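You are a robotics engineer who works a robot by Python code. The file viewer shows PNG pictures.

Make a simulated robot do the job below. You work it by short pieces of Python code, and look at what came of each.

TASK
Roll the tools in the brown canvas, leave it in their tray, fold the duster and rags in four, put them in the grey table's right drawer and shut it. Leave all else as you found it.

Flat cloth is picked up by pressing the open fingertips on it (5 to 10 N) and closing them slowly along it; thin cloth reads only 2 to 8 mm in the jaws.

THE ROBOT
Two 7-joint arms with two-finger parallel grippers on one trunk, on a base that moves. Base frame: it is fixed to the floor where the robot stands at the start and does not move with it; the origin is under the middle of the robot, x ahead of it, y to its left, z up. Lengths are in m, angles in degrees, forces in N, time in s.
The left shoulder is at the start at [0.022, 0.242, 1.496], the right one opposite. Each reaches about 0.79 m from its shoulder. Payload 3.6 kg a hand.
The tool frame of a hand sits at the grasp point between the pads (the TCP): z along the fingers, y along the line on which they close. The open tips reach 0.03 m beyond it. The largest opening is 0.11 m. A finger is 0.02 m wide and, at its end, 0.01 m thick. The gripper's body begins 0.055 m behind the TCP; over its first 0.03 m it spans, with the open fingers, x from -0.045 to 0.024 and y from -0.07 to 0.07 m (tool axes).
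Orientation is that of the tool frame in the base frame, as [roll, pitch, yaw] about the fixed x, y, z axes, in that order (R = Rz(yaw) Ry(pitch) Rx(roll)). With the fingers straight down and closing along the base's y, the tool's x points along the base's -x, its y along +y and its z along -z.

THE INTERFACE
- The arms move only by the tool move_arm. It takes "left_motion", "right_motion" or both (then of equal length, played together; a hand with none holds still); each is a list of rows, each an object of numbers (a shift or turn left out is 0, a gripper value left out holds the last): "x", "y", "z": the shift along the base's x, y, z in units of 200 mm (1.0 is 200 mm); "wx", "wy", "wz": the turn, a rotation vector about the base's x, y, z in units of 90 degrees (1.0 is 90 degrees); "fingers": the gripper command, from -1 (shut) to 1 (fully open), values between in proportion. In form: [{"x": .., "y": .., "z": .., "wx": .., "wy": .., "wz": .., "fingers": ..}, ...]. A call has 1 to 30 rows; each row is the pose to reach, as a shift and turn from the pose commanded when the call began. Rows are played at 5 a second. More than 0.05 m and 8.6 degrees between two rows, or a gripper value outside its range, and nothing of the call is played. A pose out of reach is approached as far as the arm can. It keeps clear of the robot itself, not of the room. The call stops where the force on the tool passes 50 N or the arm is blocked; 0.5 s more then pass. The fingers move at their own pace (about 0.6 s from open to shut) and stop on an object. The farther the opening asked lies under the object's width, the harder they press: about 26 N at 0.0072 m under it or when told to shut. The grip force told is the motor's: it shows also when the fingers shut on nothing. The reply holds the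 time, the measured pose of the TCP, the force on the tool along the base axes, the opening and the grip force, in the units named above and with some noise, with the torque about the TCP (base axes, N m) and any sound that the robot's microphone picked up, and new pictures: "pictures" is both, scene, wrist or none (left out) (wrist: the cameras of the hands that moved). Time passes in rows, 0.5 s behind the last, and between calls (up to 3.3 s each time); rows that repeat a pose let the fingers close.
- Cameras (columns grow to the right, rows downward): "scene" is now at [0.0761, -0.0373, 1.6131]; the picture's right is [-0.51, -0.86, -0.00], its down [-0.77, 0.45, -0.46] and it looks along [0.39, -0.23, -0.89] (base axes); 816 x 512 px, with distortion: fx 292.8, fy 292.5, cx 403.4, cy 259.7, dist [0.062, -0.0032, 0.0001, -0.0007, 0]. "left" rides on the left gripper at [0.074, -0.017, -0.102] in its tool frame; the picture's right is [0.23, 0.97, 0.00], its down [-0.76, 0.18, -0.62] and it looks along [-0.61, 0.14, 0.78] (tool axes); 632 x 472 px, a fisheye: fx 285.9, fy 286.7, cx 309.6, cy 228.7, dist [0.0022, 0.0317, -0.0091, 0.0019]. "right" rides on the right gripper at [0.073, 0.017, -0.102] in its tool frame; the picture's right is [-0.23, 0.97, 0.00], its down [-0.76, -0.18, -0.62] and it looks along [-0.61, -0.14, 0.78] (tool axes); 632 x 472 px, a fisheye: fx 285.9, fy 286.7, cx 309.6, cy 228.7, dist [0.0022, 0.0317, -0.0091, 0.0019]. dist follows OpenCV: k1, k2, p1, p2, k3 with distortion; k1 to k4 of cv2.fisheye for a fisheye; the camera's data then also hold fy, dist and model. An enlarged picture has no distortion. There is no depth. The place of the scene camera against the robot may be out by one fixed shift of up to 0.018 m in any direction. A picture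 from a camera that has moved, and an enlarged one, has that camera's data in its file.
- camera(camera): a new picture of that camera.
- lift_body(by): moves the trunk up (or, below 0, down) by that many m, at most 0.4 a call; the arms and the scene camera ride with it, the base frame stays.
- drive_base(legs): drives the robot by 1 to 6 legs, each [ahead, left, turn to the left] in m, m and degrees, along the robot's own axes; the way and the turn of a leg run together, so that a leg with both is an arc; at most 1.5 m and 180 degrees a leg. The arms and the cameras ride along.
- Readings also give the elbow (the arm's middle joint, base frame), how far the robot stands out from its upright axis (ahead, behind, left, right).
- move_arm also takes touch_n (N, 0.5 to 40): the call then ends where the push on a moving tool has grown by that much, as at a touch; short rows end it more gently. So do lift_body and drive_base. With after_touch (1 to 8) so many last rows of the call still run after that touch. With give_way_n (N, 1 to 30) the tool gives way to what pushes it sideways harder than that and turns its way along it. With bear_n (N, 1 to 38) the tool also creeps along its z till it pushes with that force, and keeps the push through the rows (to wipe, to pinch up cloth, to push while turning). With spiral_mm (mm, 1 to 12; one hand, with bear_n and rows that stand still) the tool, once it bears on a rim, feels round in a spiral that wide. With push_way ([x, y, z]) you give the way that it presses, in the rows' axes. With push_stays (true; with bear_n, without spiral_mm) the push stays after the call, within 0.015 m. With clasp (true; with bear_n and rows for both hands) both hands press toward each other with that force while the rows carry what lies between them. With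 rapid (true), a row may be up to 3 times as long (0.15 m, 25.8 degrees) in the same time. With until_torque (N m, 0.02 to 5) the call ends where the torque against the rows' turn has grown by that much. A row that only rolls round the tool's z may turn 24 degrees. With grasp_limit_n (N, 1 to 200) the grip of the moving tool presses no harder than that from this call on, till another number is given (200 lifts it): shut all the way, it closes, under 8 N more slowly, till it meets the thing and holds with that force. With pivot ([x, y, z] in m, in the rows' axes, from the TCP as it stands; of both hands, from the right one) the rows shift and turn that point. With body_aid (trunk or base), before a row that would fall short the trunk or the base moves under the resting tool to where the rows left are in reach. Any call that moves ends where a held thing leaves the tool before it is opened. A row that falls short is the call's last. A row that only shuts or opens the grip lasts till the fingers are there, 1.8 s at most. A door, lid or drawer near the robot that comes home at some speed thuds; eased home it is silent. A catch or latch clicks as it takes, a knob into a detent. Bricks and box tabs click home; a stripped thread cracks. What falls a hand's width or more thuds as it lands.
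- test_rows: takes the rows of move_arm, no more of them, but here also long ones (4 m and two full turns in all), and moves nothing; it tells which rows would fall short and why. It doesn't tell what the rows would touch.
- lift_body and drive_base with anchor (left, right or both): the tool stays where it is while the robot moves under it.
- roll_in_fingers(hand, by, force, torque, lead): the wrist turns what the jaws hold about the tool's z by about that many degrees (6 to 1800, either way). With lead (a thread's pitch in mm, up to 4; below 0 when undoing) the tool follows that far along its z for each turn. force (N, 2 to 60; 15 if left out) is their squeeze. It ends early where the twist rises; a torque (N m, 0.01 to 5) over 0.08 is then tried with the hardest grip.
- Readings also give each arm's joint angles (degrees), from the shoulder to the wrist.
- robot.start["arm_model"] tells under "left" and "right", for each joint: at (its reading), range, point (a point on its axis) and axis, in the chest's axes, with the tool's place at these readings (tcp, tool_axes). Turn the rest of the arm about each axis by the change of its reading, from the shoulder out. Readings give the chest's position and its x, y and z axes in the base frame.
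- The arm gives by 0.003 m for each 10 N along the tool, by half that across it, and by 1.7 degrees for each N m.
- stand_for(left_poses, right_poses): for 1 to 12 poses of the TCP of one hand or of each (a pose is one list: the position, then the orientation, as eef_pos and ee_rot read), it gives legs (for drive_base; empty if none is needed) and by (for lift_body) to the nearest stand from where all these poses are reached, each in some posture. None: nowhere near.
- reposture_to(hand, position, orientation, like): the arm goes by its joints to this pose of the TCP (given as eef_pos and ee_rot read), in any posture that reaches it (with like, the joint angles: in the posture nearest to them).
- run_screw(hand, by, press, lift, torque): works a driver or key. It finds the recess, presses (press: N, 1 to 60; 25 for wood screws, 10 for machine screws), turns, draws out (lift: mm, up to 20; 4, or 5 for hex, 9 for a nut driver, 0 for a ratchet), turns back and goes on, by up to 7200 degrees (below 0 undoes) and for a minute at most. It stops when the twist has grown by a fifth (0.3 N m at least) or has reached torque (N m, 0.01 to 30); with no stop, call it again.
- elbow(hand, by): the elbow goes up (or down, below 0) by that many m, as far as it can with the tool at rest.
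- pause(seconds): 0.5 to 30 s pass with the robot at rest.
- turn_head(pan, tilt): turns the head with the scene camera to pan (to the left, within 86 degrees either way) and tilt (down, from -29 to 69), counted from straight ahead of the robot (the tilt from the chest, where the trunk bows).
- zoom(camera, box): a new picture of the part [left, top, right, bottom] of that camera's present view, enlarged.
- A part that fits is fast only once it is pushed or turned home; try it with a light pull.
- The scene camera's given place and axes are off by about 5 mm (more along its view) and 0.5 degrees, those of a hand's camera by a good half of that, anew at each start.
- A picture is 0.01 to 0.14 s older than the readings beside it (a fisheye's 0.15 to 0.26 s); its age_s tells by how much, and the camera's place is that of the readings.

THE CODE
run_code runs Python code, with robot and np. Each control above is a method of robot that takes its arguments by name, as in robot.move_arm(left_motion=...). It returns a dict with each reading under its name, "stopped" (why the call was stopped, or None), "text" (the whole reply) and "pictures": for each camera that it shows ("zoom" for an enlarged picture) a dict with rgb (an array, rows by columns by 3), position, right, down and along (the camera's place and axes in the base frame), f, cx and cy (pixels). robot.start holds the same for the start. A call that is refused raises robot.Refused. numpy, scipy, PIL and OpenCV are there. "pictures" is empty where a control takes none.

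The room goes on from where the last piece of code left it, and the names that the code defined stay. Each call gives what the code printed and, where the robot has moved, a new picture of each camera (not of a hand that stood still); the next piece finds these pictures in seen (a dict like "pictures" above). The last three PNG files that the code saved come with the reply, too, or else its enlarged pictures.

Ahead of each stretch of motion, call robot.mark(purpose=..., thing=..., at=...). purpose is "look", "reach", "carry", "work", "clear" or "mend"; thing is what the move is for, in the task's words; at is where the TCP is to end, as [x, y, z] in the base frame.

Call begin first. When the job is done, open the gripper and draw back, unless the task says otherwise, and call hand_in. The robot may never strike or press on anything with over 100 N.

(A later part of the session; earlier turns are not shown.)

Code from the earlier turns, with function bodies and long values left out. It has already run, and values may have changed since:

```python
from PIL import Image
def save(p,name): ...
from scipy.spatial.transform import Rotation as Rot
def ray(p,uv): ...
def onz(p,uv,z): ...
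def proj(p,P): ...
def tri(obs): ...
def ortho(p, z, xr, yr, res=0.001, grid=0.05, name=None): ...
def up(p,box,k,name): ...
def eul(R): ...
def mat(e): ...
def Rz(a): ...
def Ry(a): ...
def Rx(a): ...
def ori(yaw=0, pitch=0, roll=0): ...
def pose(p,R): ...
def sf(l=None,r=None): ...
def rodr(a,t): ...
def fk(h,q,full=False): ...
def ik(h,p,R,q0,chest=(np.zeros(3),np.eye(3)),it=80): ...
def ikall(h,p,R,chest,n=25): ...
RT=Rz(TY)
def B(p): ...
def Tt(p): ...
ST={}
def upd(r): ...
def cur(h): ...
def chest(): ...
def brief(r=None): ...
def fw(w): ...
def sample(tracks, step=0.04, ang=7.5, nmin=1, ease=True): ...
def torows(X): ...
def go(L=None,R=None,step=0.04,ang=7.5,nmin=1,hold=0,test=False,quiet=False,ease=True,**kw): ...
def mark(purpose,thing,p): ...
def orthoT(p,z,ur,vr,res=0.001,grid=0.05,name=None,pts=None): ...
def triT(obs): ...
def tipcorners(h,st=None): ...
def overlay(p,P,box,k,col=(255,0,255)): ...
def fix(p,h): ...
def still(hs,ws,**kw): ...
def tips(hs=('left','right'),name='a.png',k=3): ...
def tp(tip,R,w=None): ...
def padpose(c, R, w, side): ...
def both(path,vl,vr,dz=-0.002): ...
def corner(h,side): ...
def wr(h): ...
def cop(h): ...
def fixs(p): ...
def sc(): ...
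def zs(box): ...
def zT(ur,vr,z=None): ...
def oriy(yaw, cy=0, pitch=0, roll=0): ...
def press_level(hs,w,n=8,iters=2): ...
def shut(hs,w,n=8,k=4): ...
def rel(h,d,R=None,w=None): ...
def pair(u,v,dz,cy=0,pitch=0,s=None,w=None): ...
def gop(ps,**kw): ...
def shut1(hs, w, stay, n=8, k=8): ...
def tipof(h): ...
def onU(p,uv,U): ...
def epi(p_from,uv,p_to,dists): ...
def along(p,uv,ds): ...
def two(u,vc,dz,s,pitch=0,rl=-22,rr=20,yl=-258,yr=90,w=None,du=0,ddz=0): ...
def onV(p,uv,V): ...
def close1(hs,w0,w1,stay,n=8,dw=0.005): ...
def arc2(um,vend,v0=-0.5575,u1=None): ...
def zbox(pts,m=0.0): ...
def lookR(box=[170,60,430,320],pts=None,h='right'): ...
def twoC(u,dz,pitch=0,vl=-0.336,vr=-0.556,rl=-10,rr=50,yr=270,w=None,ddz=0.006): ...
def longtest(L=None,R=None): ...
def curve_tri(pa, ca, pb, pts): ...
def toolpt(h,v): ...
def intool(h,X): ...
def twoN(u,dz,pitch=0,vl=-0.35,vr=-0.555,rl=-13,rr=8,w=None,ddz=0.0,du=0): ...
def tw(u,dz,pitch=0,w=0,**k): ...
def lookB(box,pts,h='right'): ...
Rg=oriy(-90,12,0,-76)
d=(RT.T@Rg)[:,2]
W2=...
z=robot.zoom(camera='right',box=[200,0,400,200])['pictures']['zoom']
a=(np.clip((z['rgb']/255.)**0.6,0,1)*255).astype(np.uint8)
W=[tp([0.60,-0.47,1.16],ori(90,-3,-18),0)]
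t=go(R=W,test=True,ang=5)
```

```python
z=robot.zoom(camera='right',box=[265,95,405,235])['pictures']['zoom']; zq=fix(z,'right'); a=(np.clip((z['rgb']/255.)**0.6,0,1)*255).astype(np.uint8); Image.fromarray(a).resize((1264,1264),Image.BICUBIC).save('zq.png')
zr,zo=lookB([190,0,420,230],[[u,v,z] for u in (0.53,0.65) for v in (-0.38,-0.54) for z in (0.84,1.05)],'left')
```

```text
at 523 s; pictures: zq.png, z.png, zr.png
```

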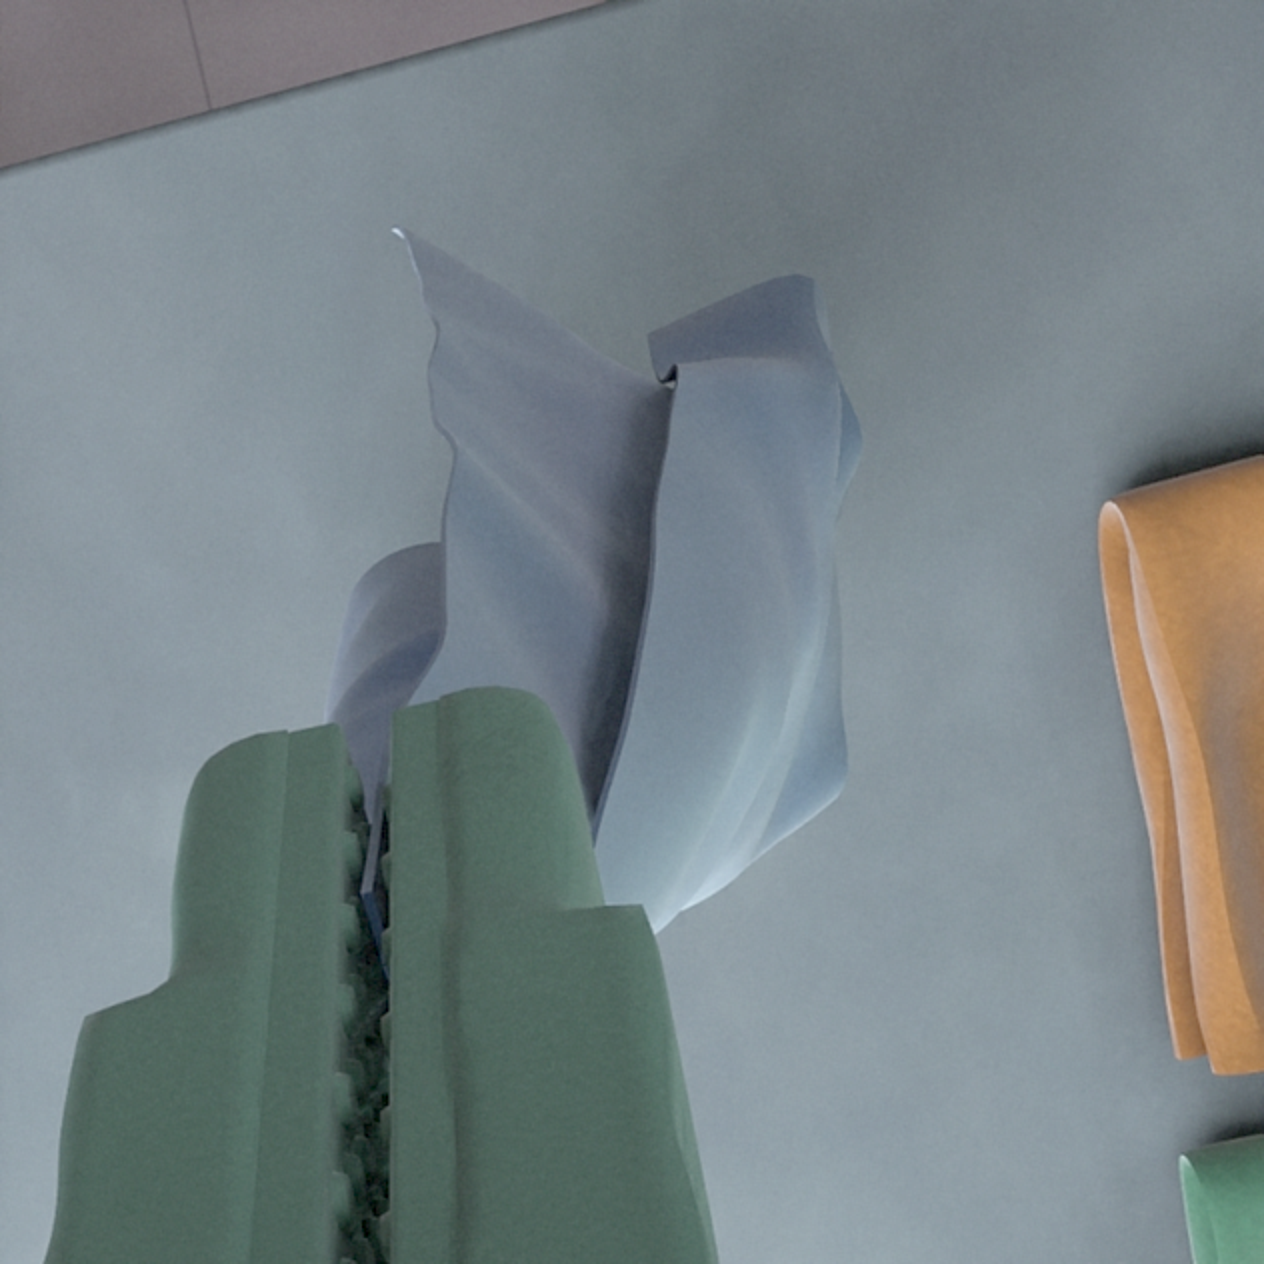

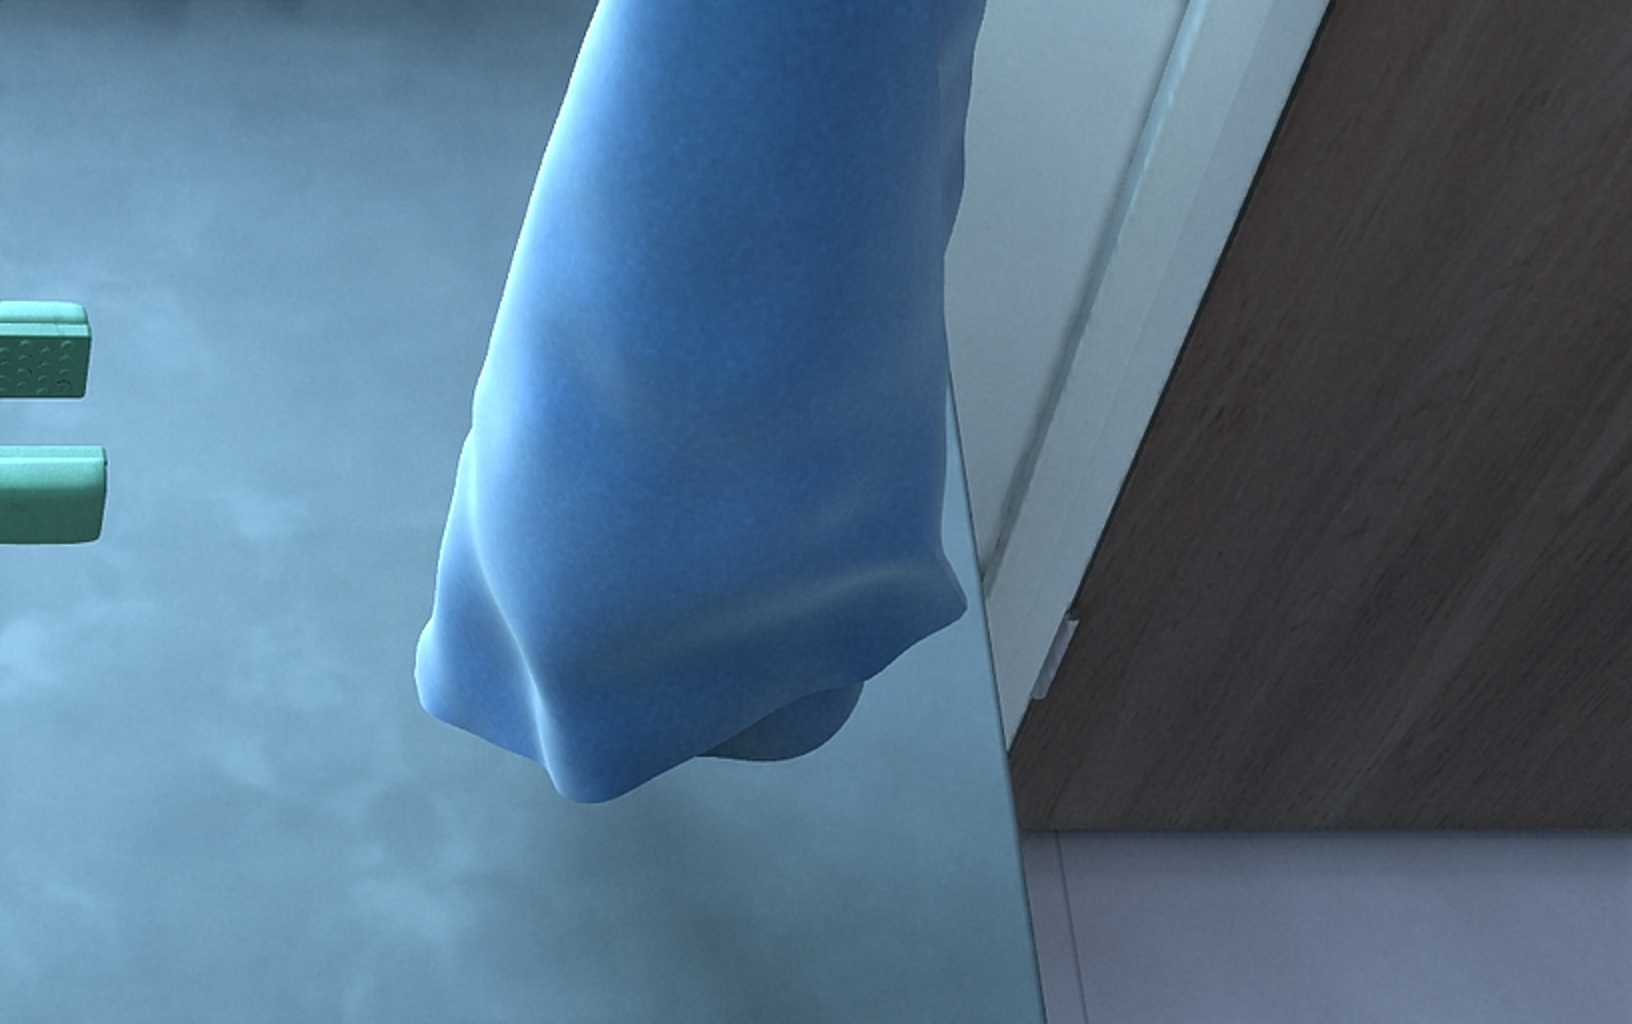

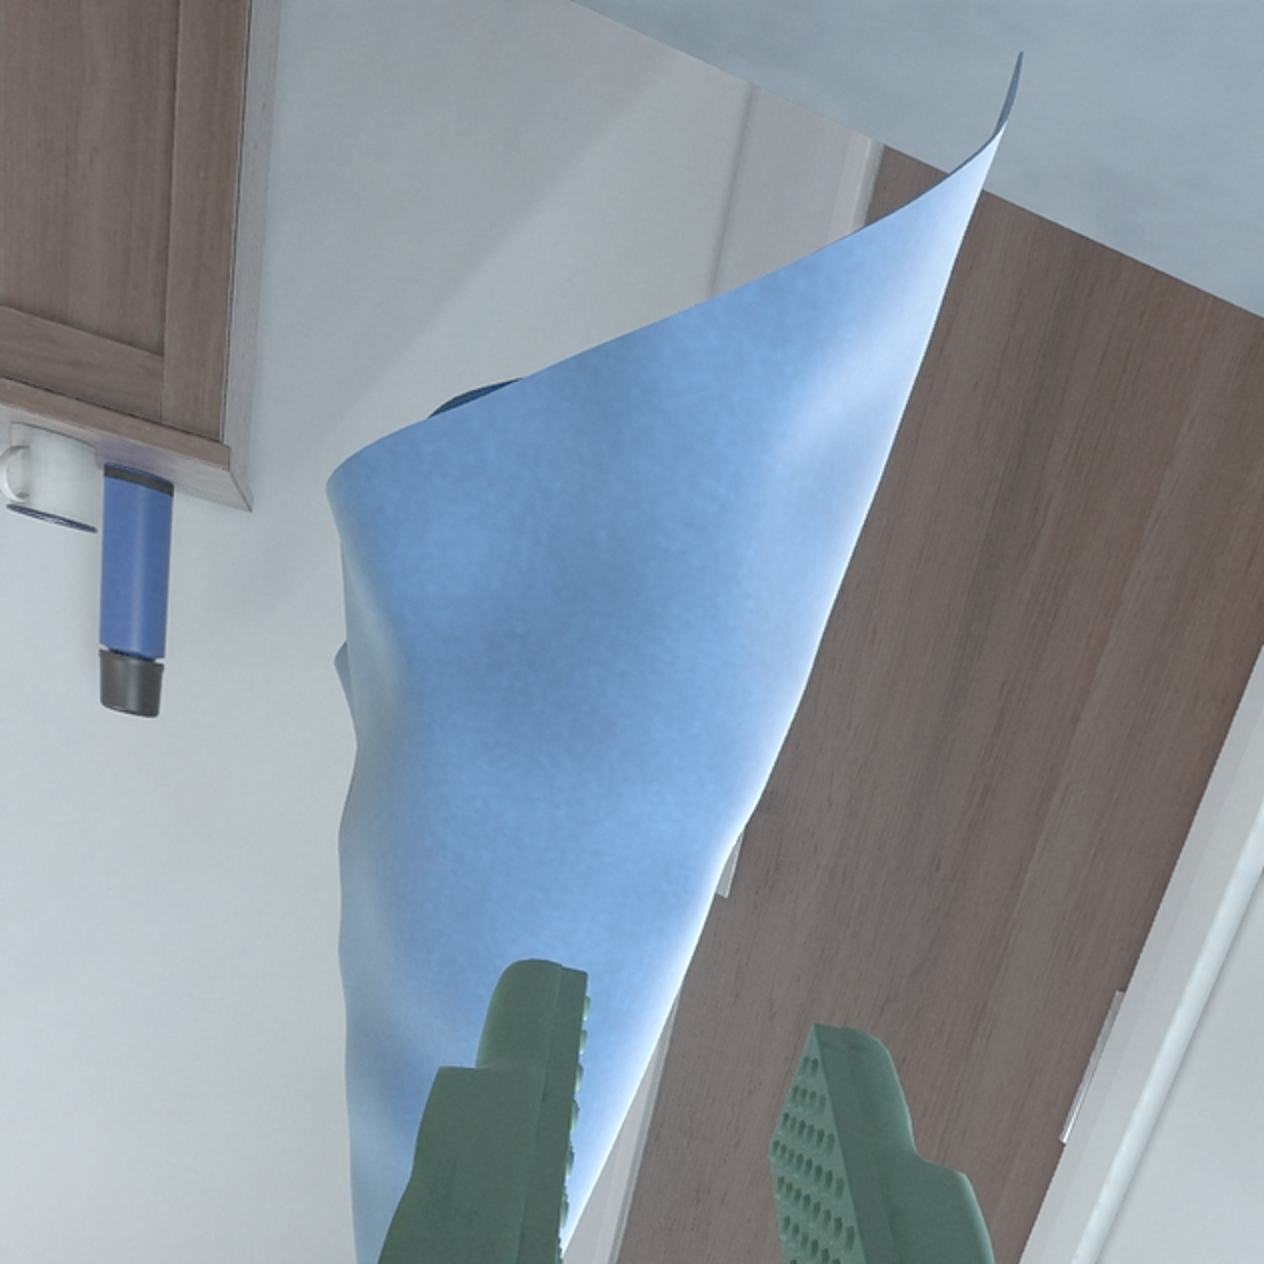

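```python
print(brief())
```

```text
t=517.7 stopped=None
 l UVz=[ 0.6028 -0.2958  0.9826] zaxis=[ 0.2  -0.95 -0.24] yaxis=[0.98 0.21 0.  ] w=0.0274 g=0.0 F=[-0.9 -0.3  0.3] q=[ 24  49 -31 119 121 -50 -45] elb=[0.33 0.06 1.  ]
 r UVz=[ 0.5991 -0.46    1.1887] zaxis=[ 0.05 -0.31 -0.95] yaxis=[-1.   -0.   -0.06] w=0.0019 g=22.6 F=[-0.5 -0.6  0.3] q=[ 139   10 -106   94  164 -122   28] elb=[ 0.5  -0.68  1.39]
None
at 523 s; pictures: none, as the robot has not moved
```

```python
s=sc(); Image.fromarray(s['rgb']).resize((1632,1024),Image.BICUBIC).save('s.png')
pts=[[u,v,z] for u in (0.5,0.68) for v in (-0.36,-0.58) for z in (0.82,1.17)]
zr,zo=lookB([170,60,430,320],pts,'right')
```

```text
at 523 s; pictures: s.png, z.png, zr.png
```

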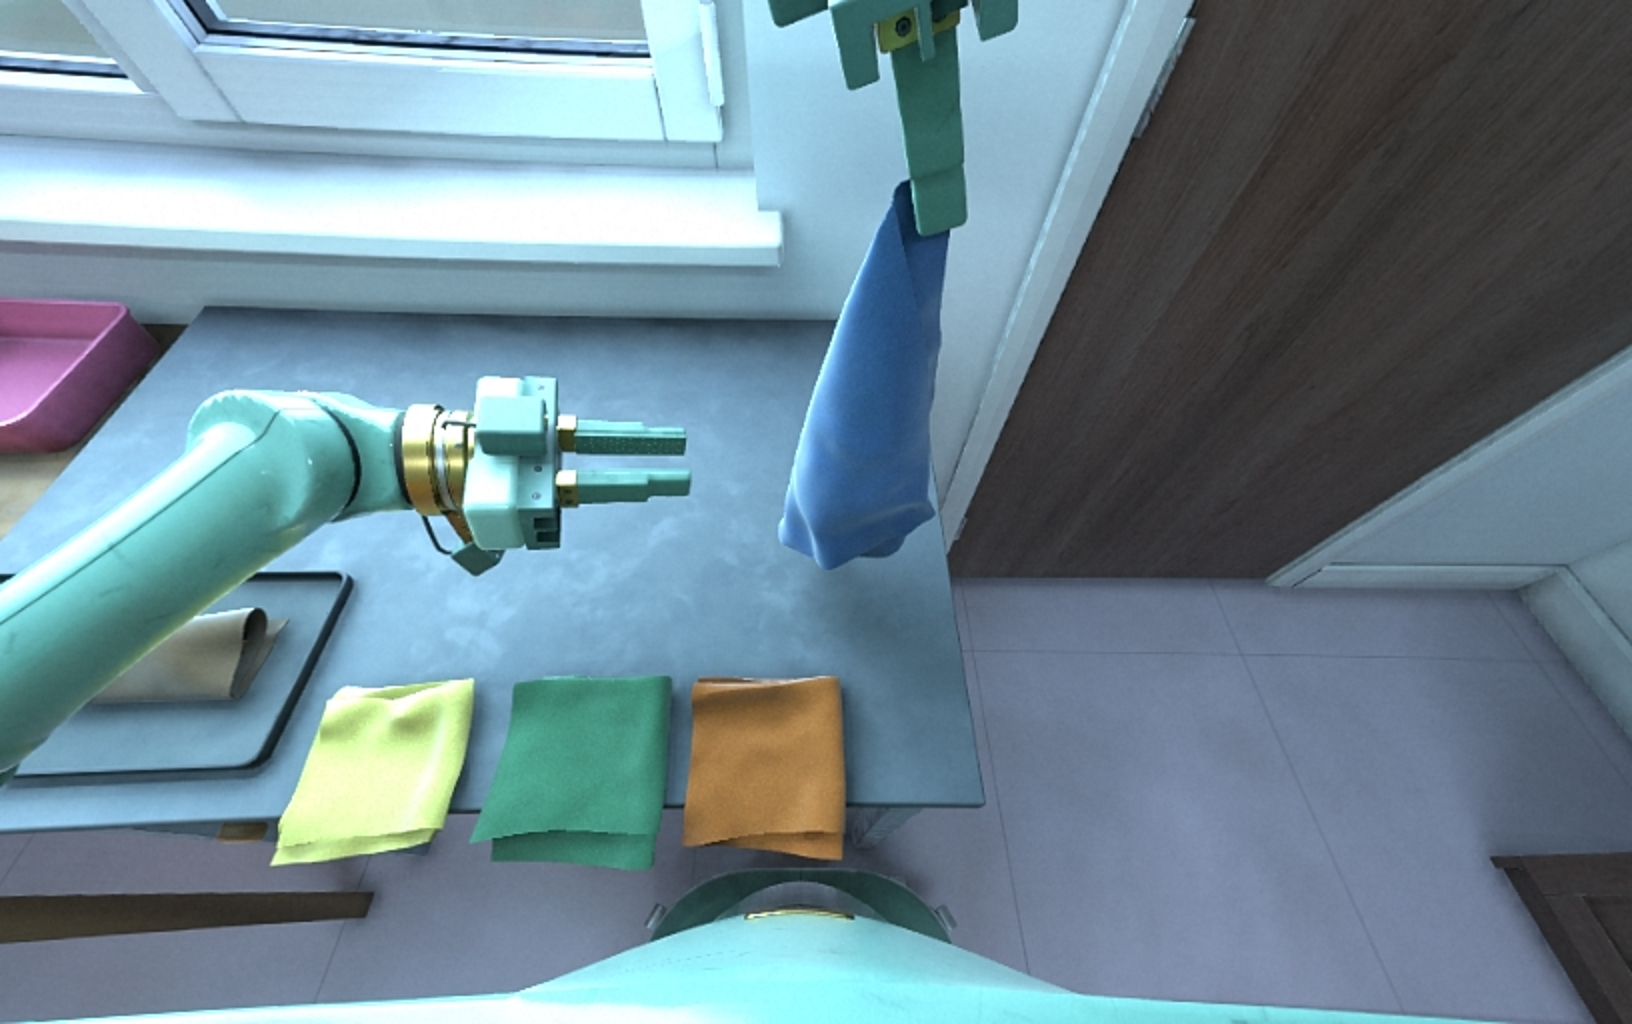

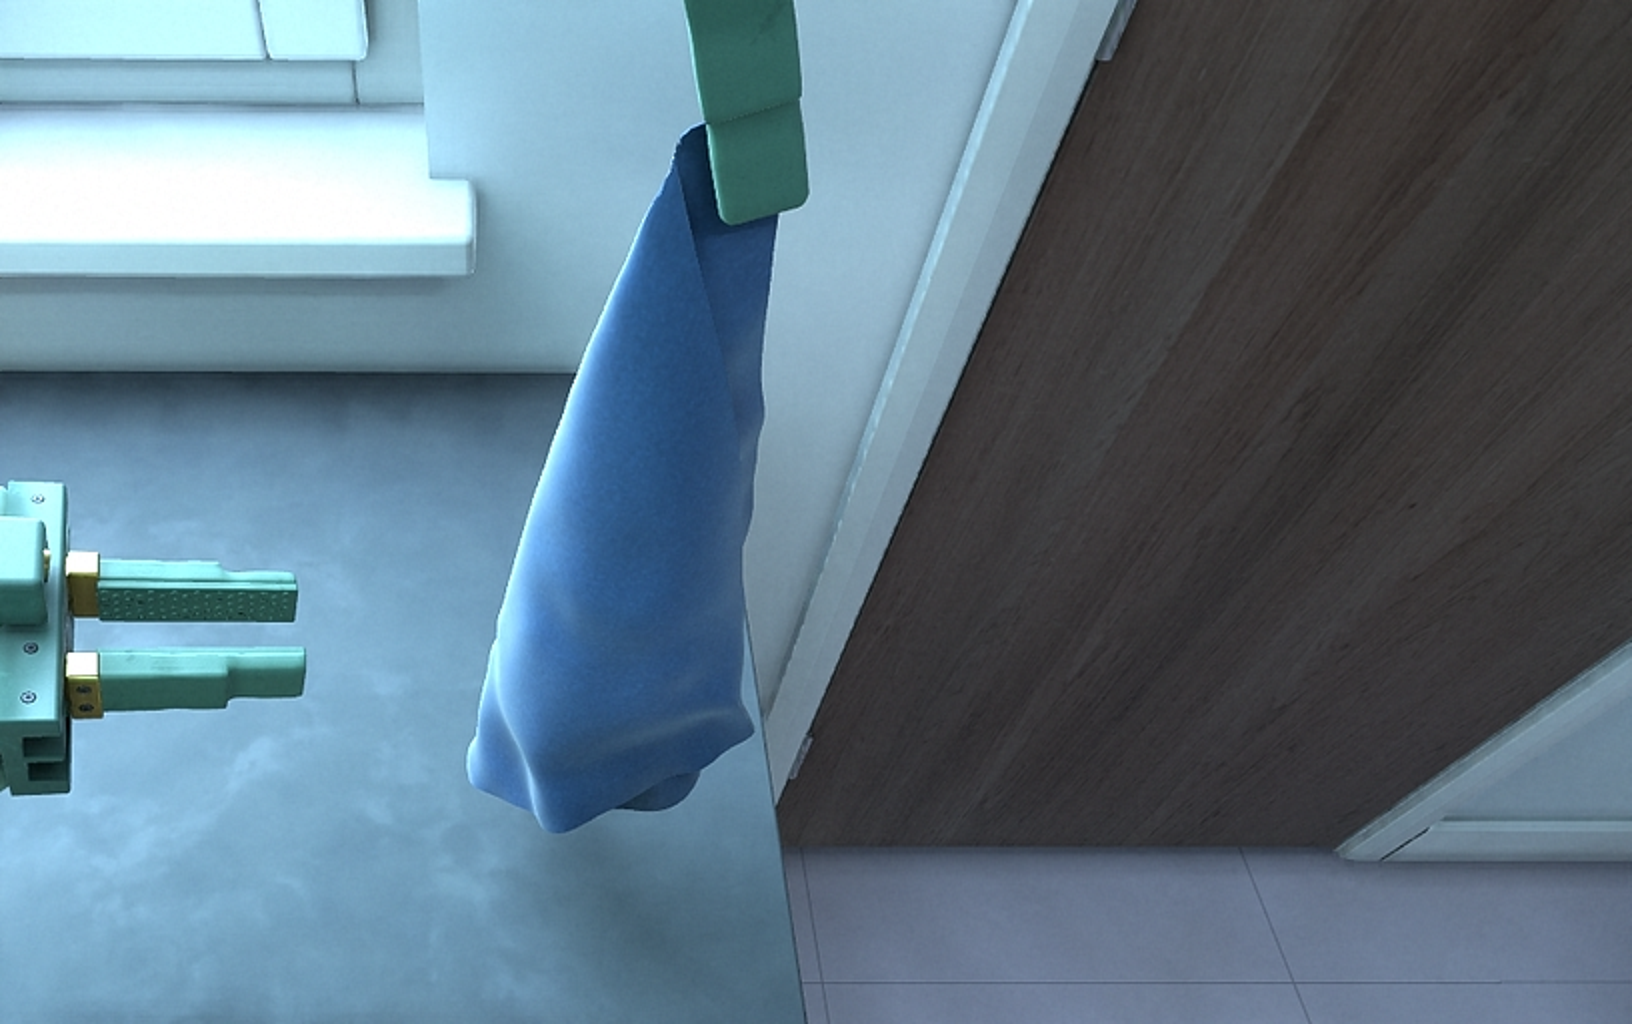

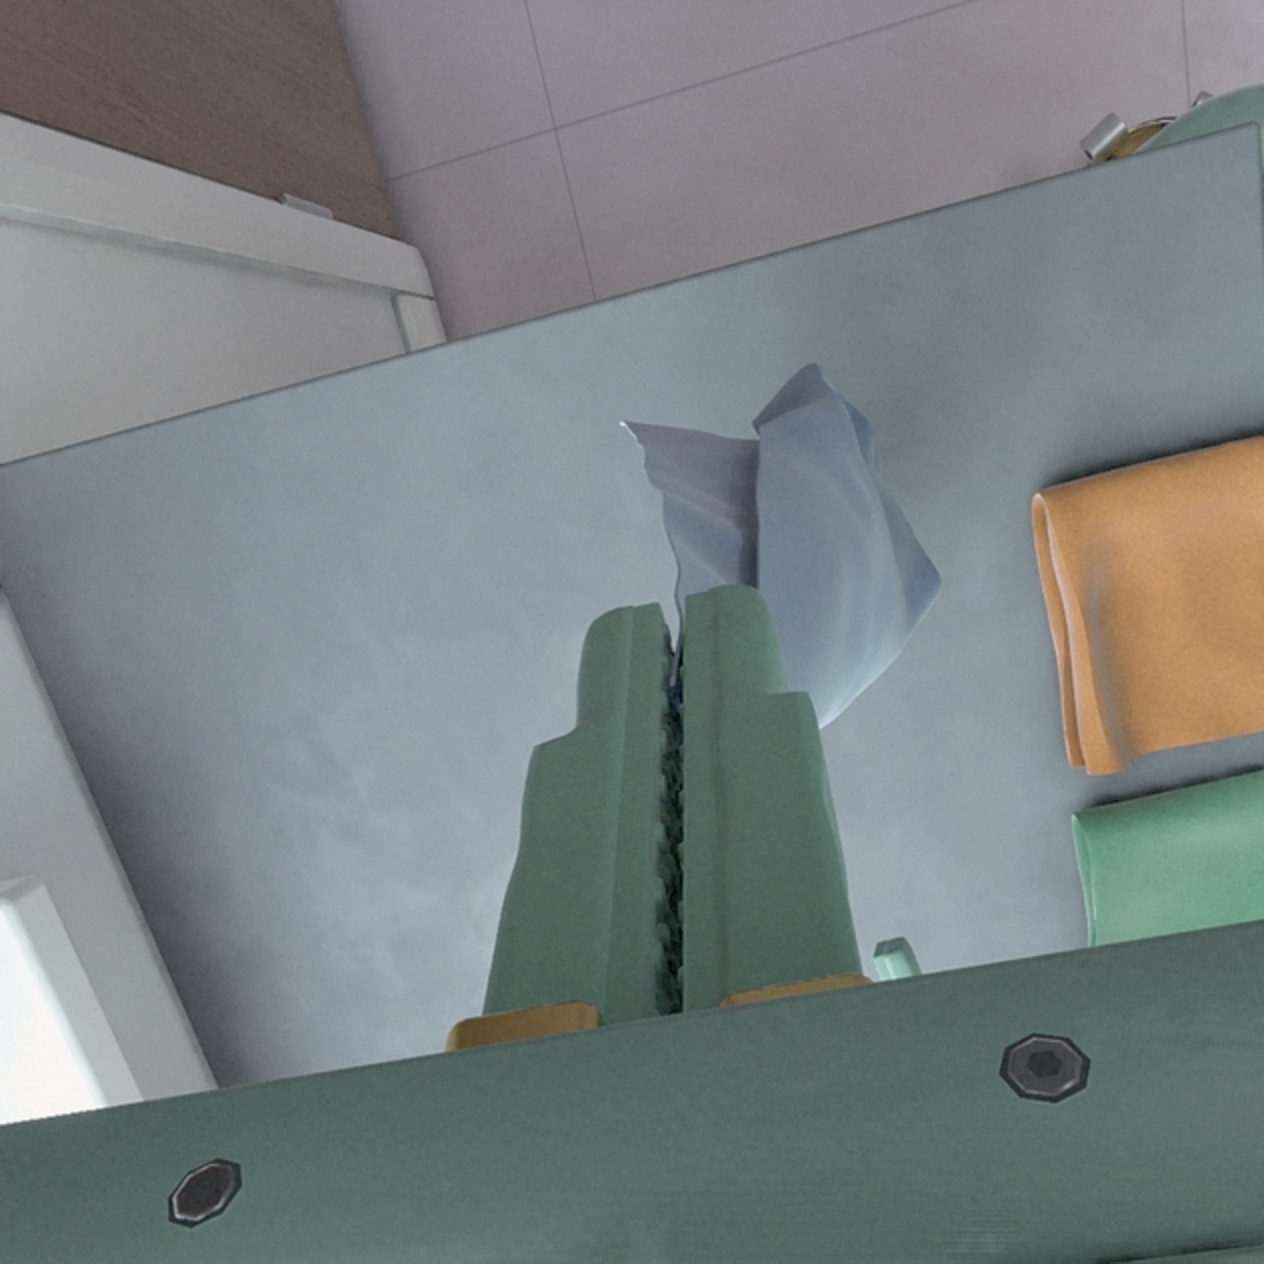

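```python
print(ST['chest position'],ST['chest axes'])
CH=(np.array(ST['chest position']),np.array(ST['chest axes']).reshape(3,3).T)
q0=np.array(ST['right_joint angles']); p,R=fk('right',q0); print(CH[0]+CH[1]@p,ST['right_eef_pos'])
def allq(h,tip,R,n=40):
    p,_,_=tp(tip,R); Q=ikall(h,B(p),R,CH,n)
    return np.array(Q)
def summ(h,tip,R,lab=''):
    Q=allq(h,tip,R)
    if not len(Q): print(lab,'none'); return
    for sg in (-1,1):
        q=Q[np.sign(Q[:,5])==sg]
        if len(q):
            for s7 in (-1,1):
                qq=q[np.sign(q[:,6])==s7]
                if len(qq): print(lab,'n',len(qq),'j5 %d..%d j6 %d..%d j7 %d..%d'%(qq[:,4].min(),qq[:,4].max(),qq[:,5].min(),qq[:,5].max(),qq[:,6].min(),qq[:,6].max()))
for lab,tip,R in [('turn120',(0.6,-0.5,1.15),oriy(90,120,-3,-18)),
  ('spread225',(0.56,-0.565,1.05),ori(225,0,40)),
  ('spread270',(0.56,-0.565,1.05),ori(270,0,45)),
  ('far225',(0.715,-0.565,0.88),ori(225,0,45)),
  ('far270',(0.715,-0.565,0.88),ori(270,0,45)),
  ('end240',(0.56,-0.565,0.805),ori(240,-20,45)),
  ('end270',(0.56,-0.565,0.805),ori(270,-20,45)),
  ('end270b',(0.56,-0.565,0.805),ori(270,-36,30)),
  ('end300',(0.56,-0.565,0.805),ori(300,0,45)),
  ('end330',(0.56,-0.565,0.805),ori(330,0,45)),
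  ('far330',(0.715,-0.565,0.88),ori(330,0,45)),
  ('spread330',(0.56,-0.565,1.05),ori(330,0,45)),
  ]:
    summ('right',tip,R,lab)
```

```text
[0.1927, -0.4299, 1.198] [[0.9858, -0.0954, -0.138], [0.0963, 0.9954, -0.0001], [0.1373, -0.0132, 0.9904]]
[ 0.5516 -0.5165  1.1891] [0.5513, -0.5163, 1.1887]
turn120 n 5 j5 137..150 j6 -148..-74 j7 -113..-61
turn120 n 3 j5 -158..-147 j6 145..156 j7 -9..0
turn120 n 10 j5 -141..-82 j6 74..139 j7 3..24
spread225 n 7 j5 133..142 j6 -130..-79 j7 -146..-112
spread225 n 7 j5 -162..162 j6 -41..-36 j7 131..170
spread225 n 12 j5 -135..-1 j6 36..133 j7 -67..-11
spread270 n 4 j5 138..141 j6 -126..-117 j7 -170..-163
spread270 n 16 j5 -160..162 j6 -86..-37 j7 73..170
spread270 n 10 j5 -129..-78 j6 66..128 j7 -74..-59
far225 n 5 j5 109..116 j6 -162..-101 j7 -170..-147
far225 n 4 j5 137..150 j6 -66..-56 j7 159..170
far225 n 15 j5 -140..162 j6 47..156 j7 -104..-45
far270 n 12 j5 -51..162 j6 -121..-51 j7 60..152
far270 n 13 j5 -120..161 j6 46..161 j7 -156..-90
end240 n 4 j5 -32..49 j6 -2..-1 j7 -170..-86
end240 n 11 j5 69..97 j6 -153..-4 j7 151..170
end240 n 15 j5 -148..161 j6 12..144 j7 -138..-29
end240 n 2 j5 -147..161 j6 1..1 j7 25..76
end270 n 6 j5 19..20 j6 -1..-1 j7 -170..-169
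end270 n 10 j5 39..96 j6 -153..-2 j7 121..170
end270 n 11 j5 -148..161 j6 1..144 j7 -170..-3
end270 n 5 j5 -162..161 j6 1..1 j7 7..47
end270b n 12 j5 -10..14 j6 -45..-39 j7 -170..-123
end270b n 8 j5 27..63 j6 -108..-42 j7 93..168
end270b n 6 j5 -162..-161 j6 55..70 j7 -97..-70
end270b n 3 j5 162..162 j6 40..40 j7 7..8
end300 n 16 j5 105..162 j6 -132..-18 j7 49..122
end300 n 8 j5 -128..-17 j6 17..89 j7 -147..-107
end330 n 13 j5 104..162 j6 -160..-18 j7 19..104
end330 n 9 j5 -133..-27 j6 18..95 j7 -170..-137
end330 n 1 j5 151..151 j6 161..161 j7 140..140
far330 n 23 j5 -46..137 j6 -160..-66 j7 2..106
far330 n 6 j5 -115..-49 j6 52..92 j7 -160..-150
far330 n 1 j5 65..65 j6 108..108 j7 113..113
spread330 n 16 j5 134..162 j6 -140..-42 j7 60..146
spread330 n 6 j5 -115..-33 j6 40..111 j7 -146..-119
at 523 s; pictures: none, as the robot has not moved
```

```python
W=[tp([0.60,-0.47,1.16],oriy(90,-45,-3,-16),0),tp([0.60,-0.47,1.16],oriy(90,-90,0,-14),0),tp([0.60,-0.47,1.16],oriy(90,-130,0,-24),0),tp([0.60,-0.47,1.16],oriy(90,-168,0,-38),0)]
go(R=W,test=True,nmin=28,ang=8)
longtest(R=W+[tp([0.60,-0.47,1.16],oriy(90,-180,0,-45),0),tp([0.56,-0.565,1.05],ori(300,0,45),0),tp([0.515,-0.565,1.035],ori(315,0,45),0),tp([0.715,-0.565,0.88],ori(315,0,45),0),tp([0.56,-0.565,0.805],ori(345,0,50),0)])
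```

```text
28 rows: right hand would fall short: row 1, 2, 3, 4, 5, 6, 7, 8, 9, 10, 11, 12, 13, 14, 15, 16, 17, 18, 19, 20, 21, 22, 23, 24, 25, 26, 27, 28 (row 1: joint 5 at its end (1 is at the shoulder); short by 0.001 m and 3.0 degrees; another posture of the arm reaches the last pose; with body_aid the robot looks for a place from which the rows are in reach)
right hand would fall short: row 1, 2, 3, 4, 5, 6, 7 (row 1: joint 5 at its end (1 is at the shoulder); short by 0.005 m and 45.0 degrees; another posture of the arm reaches the last pose; with body_aid the robot looks for a place from which the rows are in reach)
at 523 s; pictures: scene
```

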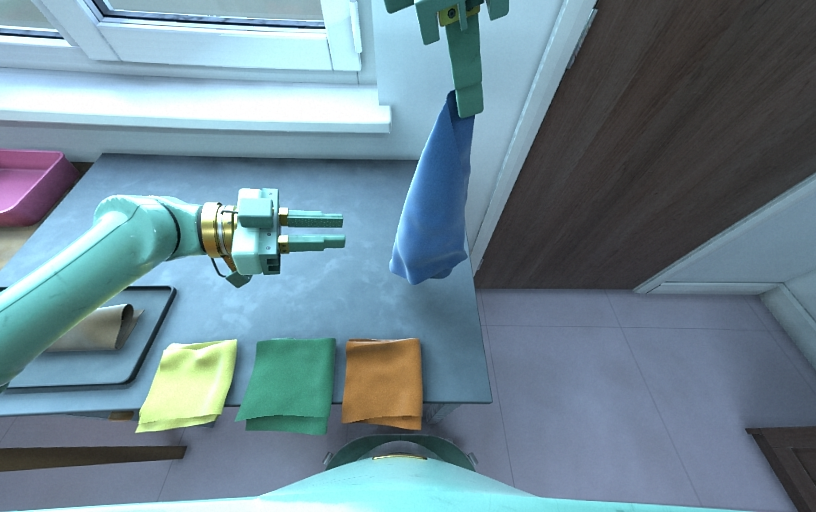

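```python
def follow(h,W,q=None,n=8,verbose=True):
    q=np.array(ST[h+'_joint angles'] if q is None else q,float); p0,R0=cur(h); out=[]
    for p,R,_ in W:
        v=Rot.from_matrix(R@R0.T).as_rotvec(); em=0
        for i in range(1,n+1):
            pi=p0+(np.array(p)-p0)*i/n; Ri=Rot.from_rotvec(v*i/n).as_matrix()@R0
            q,e=ik(h,B(pi),Ri,q,CH); em=max(em,e)
        if verbose: print(np.round(q),'%.4f'%em)
        out.append((q.copy(),em)); p0,R0=np.array(p),R
    return out
follow('right',W)
print()
for tip in ([0.60,-0.47,1.16],[0.60,-0.55,1.14],[0.66,-0.47,1.14],[0.66,-0.55,1.14],[0.55,-0.47,1.14],[0.6,-0.40,1.14]):
    for lab,R in (('v-90',oriy(90,-90,0,0)),('l-90',oriy(90,-90,0,-14)),('l-168',oriy(90,-168,0,-38)),('l-180',oriy(90,-180,0,-45))):
        Q=allq('right',tip,R,30)
        if len(Q):
            q=Q[(Q[:,5]<0)&(Q[:,4]>0)&(Q[:,6]>0)]
            print(tip,lab,len(q), '' if not len(q) else np.round(q[np.argmin(q[:,4])]))
        else: print(tip,lab,'none')
```

```text
[ 127.   18.  -95.   90.  162. -128.   76.] 0.0493
[ 116.   24.  -82.   91.  162. -128.  121.] 0.0518
[ 104.   29.  -68.   93.  162. -126.  161.] 0.0416
[110.  44. -80. 108. 152. -88. 170.] 0.0176

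[0.6, -0.47, 1.16] v-90 1 [ 112.   21.  -72.  100.  162. -141.  139.]
[0.6, -0.47, 1.16] l-90 0 
[0.6, -0.47, 1.16] l-168 8 [110.  44. -80. 108. 152. -87. 170.]
[0.6, -0.47, 1.16] l-180 8 [117.  51. -90. 116. 146. -67. 170.]
[0.6, -0.55, 1.14] v-90 7 [ -41.  145.   71.  109.  155. -103.  100.]
[0.6, -0.55, 1.14] l-90 0 
[0.6, -0.55, 1.14] l-168 10 [  96.   54.  -65.  110.  155. -101.  170.]
[0.6, -0.55, 1.14] l-180 11 [ 95.  62. -67. 117. 148. -84. 170.]
[0.66, -0.47, 1.14] v-90 4 [ 122.   19.  -93.   88.  152. -118.  109.]
[0.66, -0.47, 1.14] l-90 0 
[0.66, -0.47, 1.14] l-168 6 [  98.   36.  -68.   94.  148. -100.  170.]
[0.66, -0.47, 1.14] l-180 10 [101.  45. -76. 103. 141. -78. 170.]
[0.66, -0.55, 1.14] v-90 7 [ 125.   32.  -97.   95.  153. -118.  102.]
[0.66, -0.55, 1.14] l-90 0 
[0.66, -0.55, 1.14] l-168 7 [  92.   45.  -59.   94.  154. -112.  170.]
[0.66, -0.55, 1.14] l-180 8 [ 89.  53. -60. 102. 147. -94. 170.]
[0.55, -0.47, 1.14] v-90 5 [ 118.   24.  -80.  112.  157. -124.  135.]
[0.55, -0.47, 1.14] l-90 0 
[0.55, -0.47, 1.14] l-168 8 [115.  49. -86. 121. 149. -77. 170.]
[0.55, -0.47, 1.14] l-180 10 [ 126.   55. -101.  129.  142.  -56.  170.]
[0.6, -0.4, 1.14] v-90 7 [ 115.   10.  -80.   92.  153. -127.  130.]
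[0.6, -0.4, 1.14] l-90 0 
[0.6, -0.4, 1.14] l-168 11 [112.  33. -86. 106. 145. -76. 170.]
[0.6, -0.4, 1.14] l-180 10 [ 123.   39. -100.  115.  140.  -52.  170.]
at 523 s; pictures: none, as the robot has not moved
```

```python
W=[tp([0.62,-0.47,1.15],oriy(90,-25,-6,-6),0),tp([0.63,-0.47,1.15],oriy(90,-60,-3,2),0),tp([0.63,-0.47,1.15],oriy(90,-95,4,0),0),tp([0.63,-0.47,1.15],oriy(90,-130,6,-16),0),tp([0.63,-0.47,1.15],oriy(90,-165,3,-38),0)]
go(R=W,test=True,nmin=28,ang=8)
follow('right',W)
longtest(R=W+[tp([0.62,-0.47,1.15],oriy(90,-180,0,-45),0),tp([0.56,-0.565,1.05],ori(300,0,45),0),tp([0.515,-0.565,1.035],ori(315,0,45),0),tp([0.715,-0.565,0.88],ori(315,0,45),0),tp([0.56,-0.565,0.805],ori(345,0,50),0)])
```

```text
28 rows: every row is in reach
[ 135.   16. -104.   95.  157. -112.   45.] 0.0035
[ 140.   18. -111.   96.  156.  -99.   68.] 0.0001
[ 145.   19. -119.   96.  161.  -89.   92.] 0.0001
[ 129.   28. -102.   92.  162.  -99.  131.] 0.0003
[ 125.   41. -102.  101.  160.  -76.  148.] 0.0003
every row is in reach
at 523 s; pictures: scene
```

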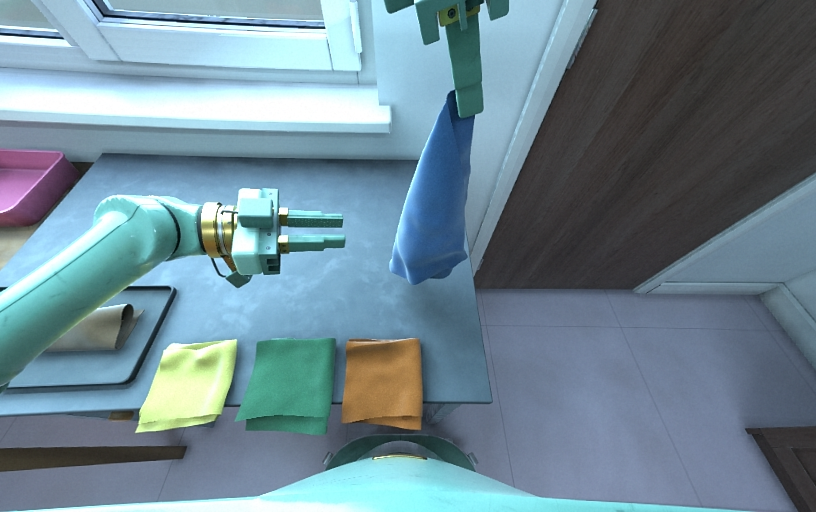

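```python
mark('work','blue rag',[0.63,-0.485,1.17])
r=go(R=W,nmin=28,ang=8,hold=2)
```

```text
t=530.3 stopped=None
 l UVz=[ 0.6027 -0.2958  0.9827] zaxis=[ 0.2  -0.95 -0.24] yaxis=[0.98 0.21 0.  ] w=0.0274 g=0.0 F=[-0.7 -0.2  0.3] q=[ 24  49 -31 119 121 -50 -45] elb=[0.33 0.06 1.  ]
 r UVz=[ 0.6325 -0.4878  1.1738] zaxis=[-0.12  0.6  -0.79] yaxis=[0.97 0.26 0.05] w=0.0019 g=21.9 F=[ 0.7  0.1 -1. ] q=[ 127   41 -106  102  161  -74  146] elb=[ 0.48 -0.83  1.31]
 right joints allow a turn about the tool's z of: [30.0, -360.0]
at 530 s; pictures: scene, right
```

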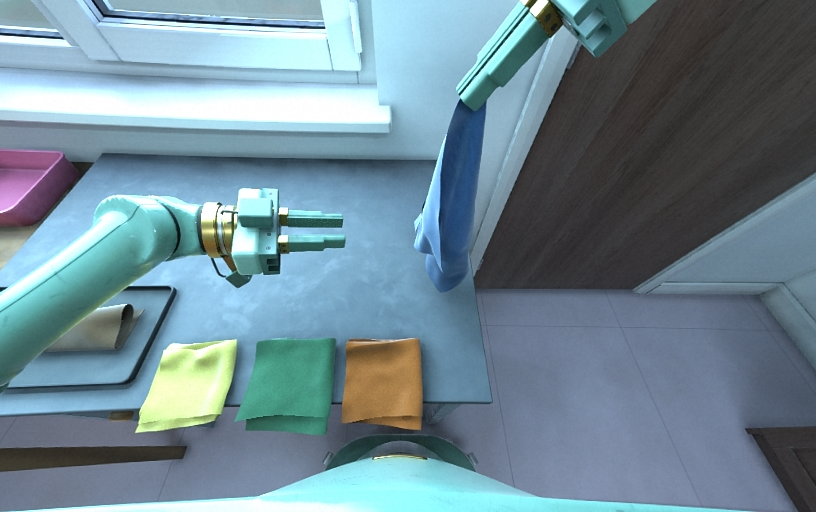

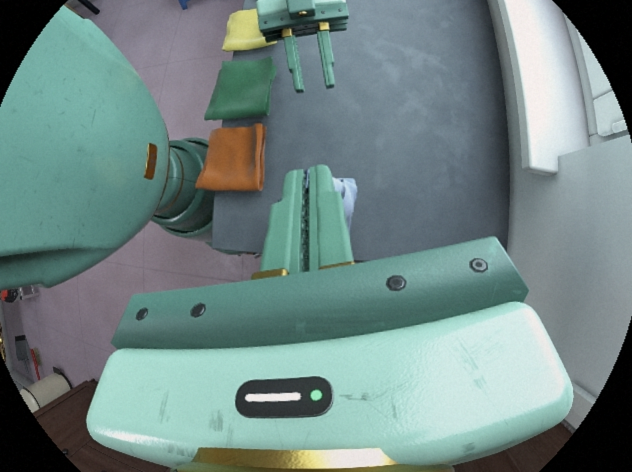

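```python
pts=[[u,v,z] for u in (0.56,0.70) for v in (-0.38,-0.56) for z in (0.82,1.12)]
zr,zo=lookB([170,40,450,320],pts,'left')
z2=robot.zoom(camera='right',box=[270,130,400,260])['pictures']['zoom']; zq=fix(z2,'right'); Image.fromarray(z2['rgb']).resize((1264,1264),Image.BICUBIC).save('zq.png')
```

```text
at 532 s; pictures: z.png, zr.png, zq.png
```

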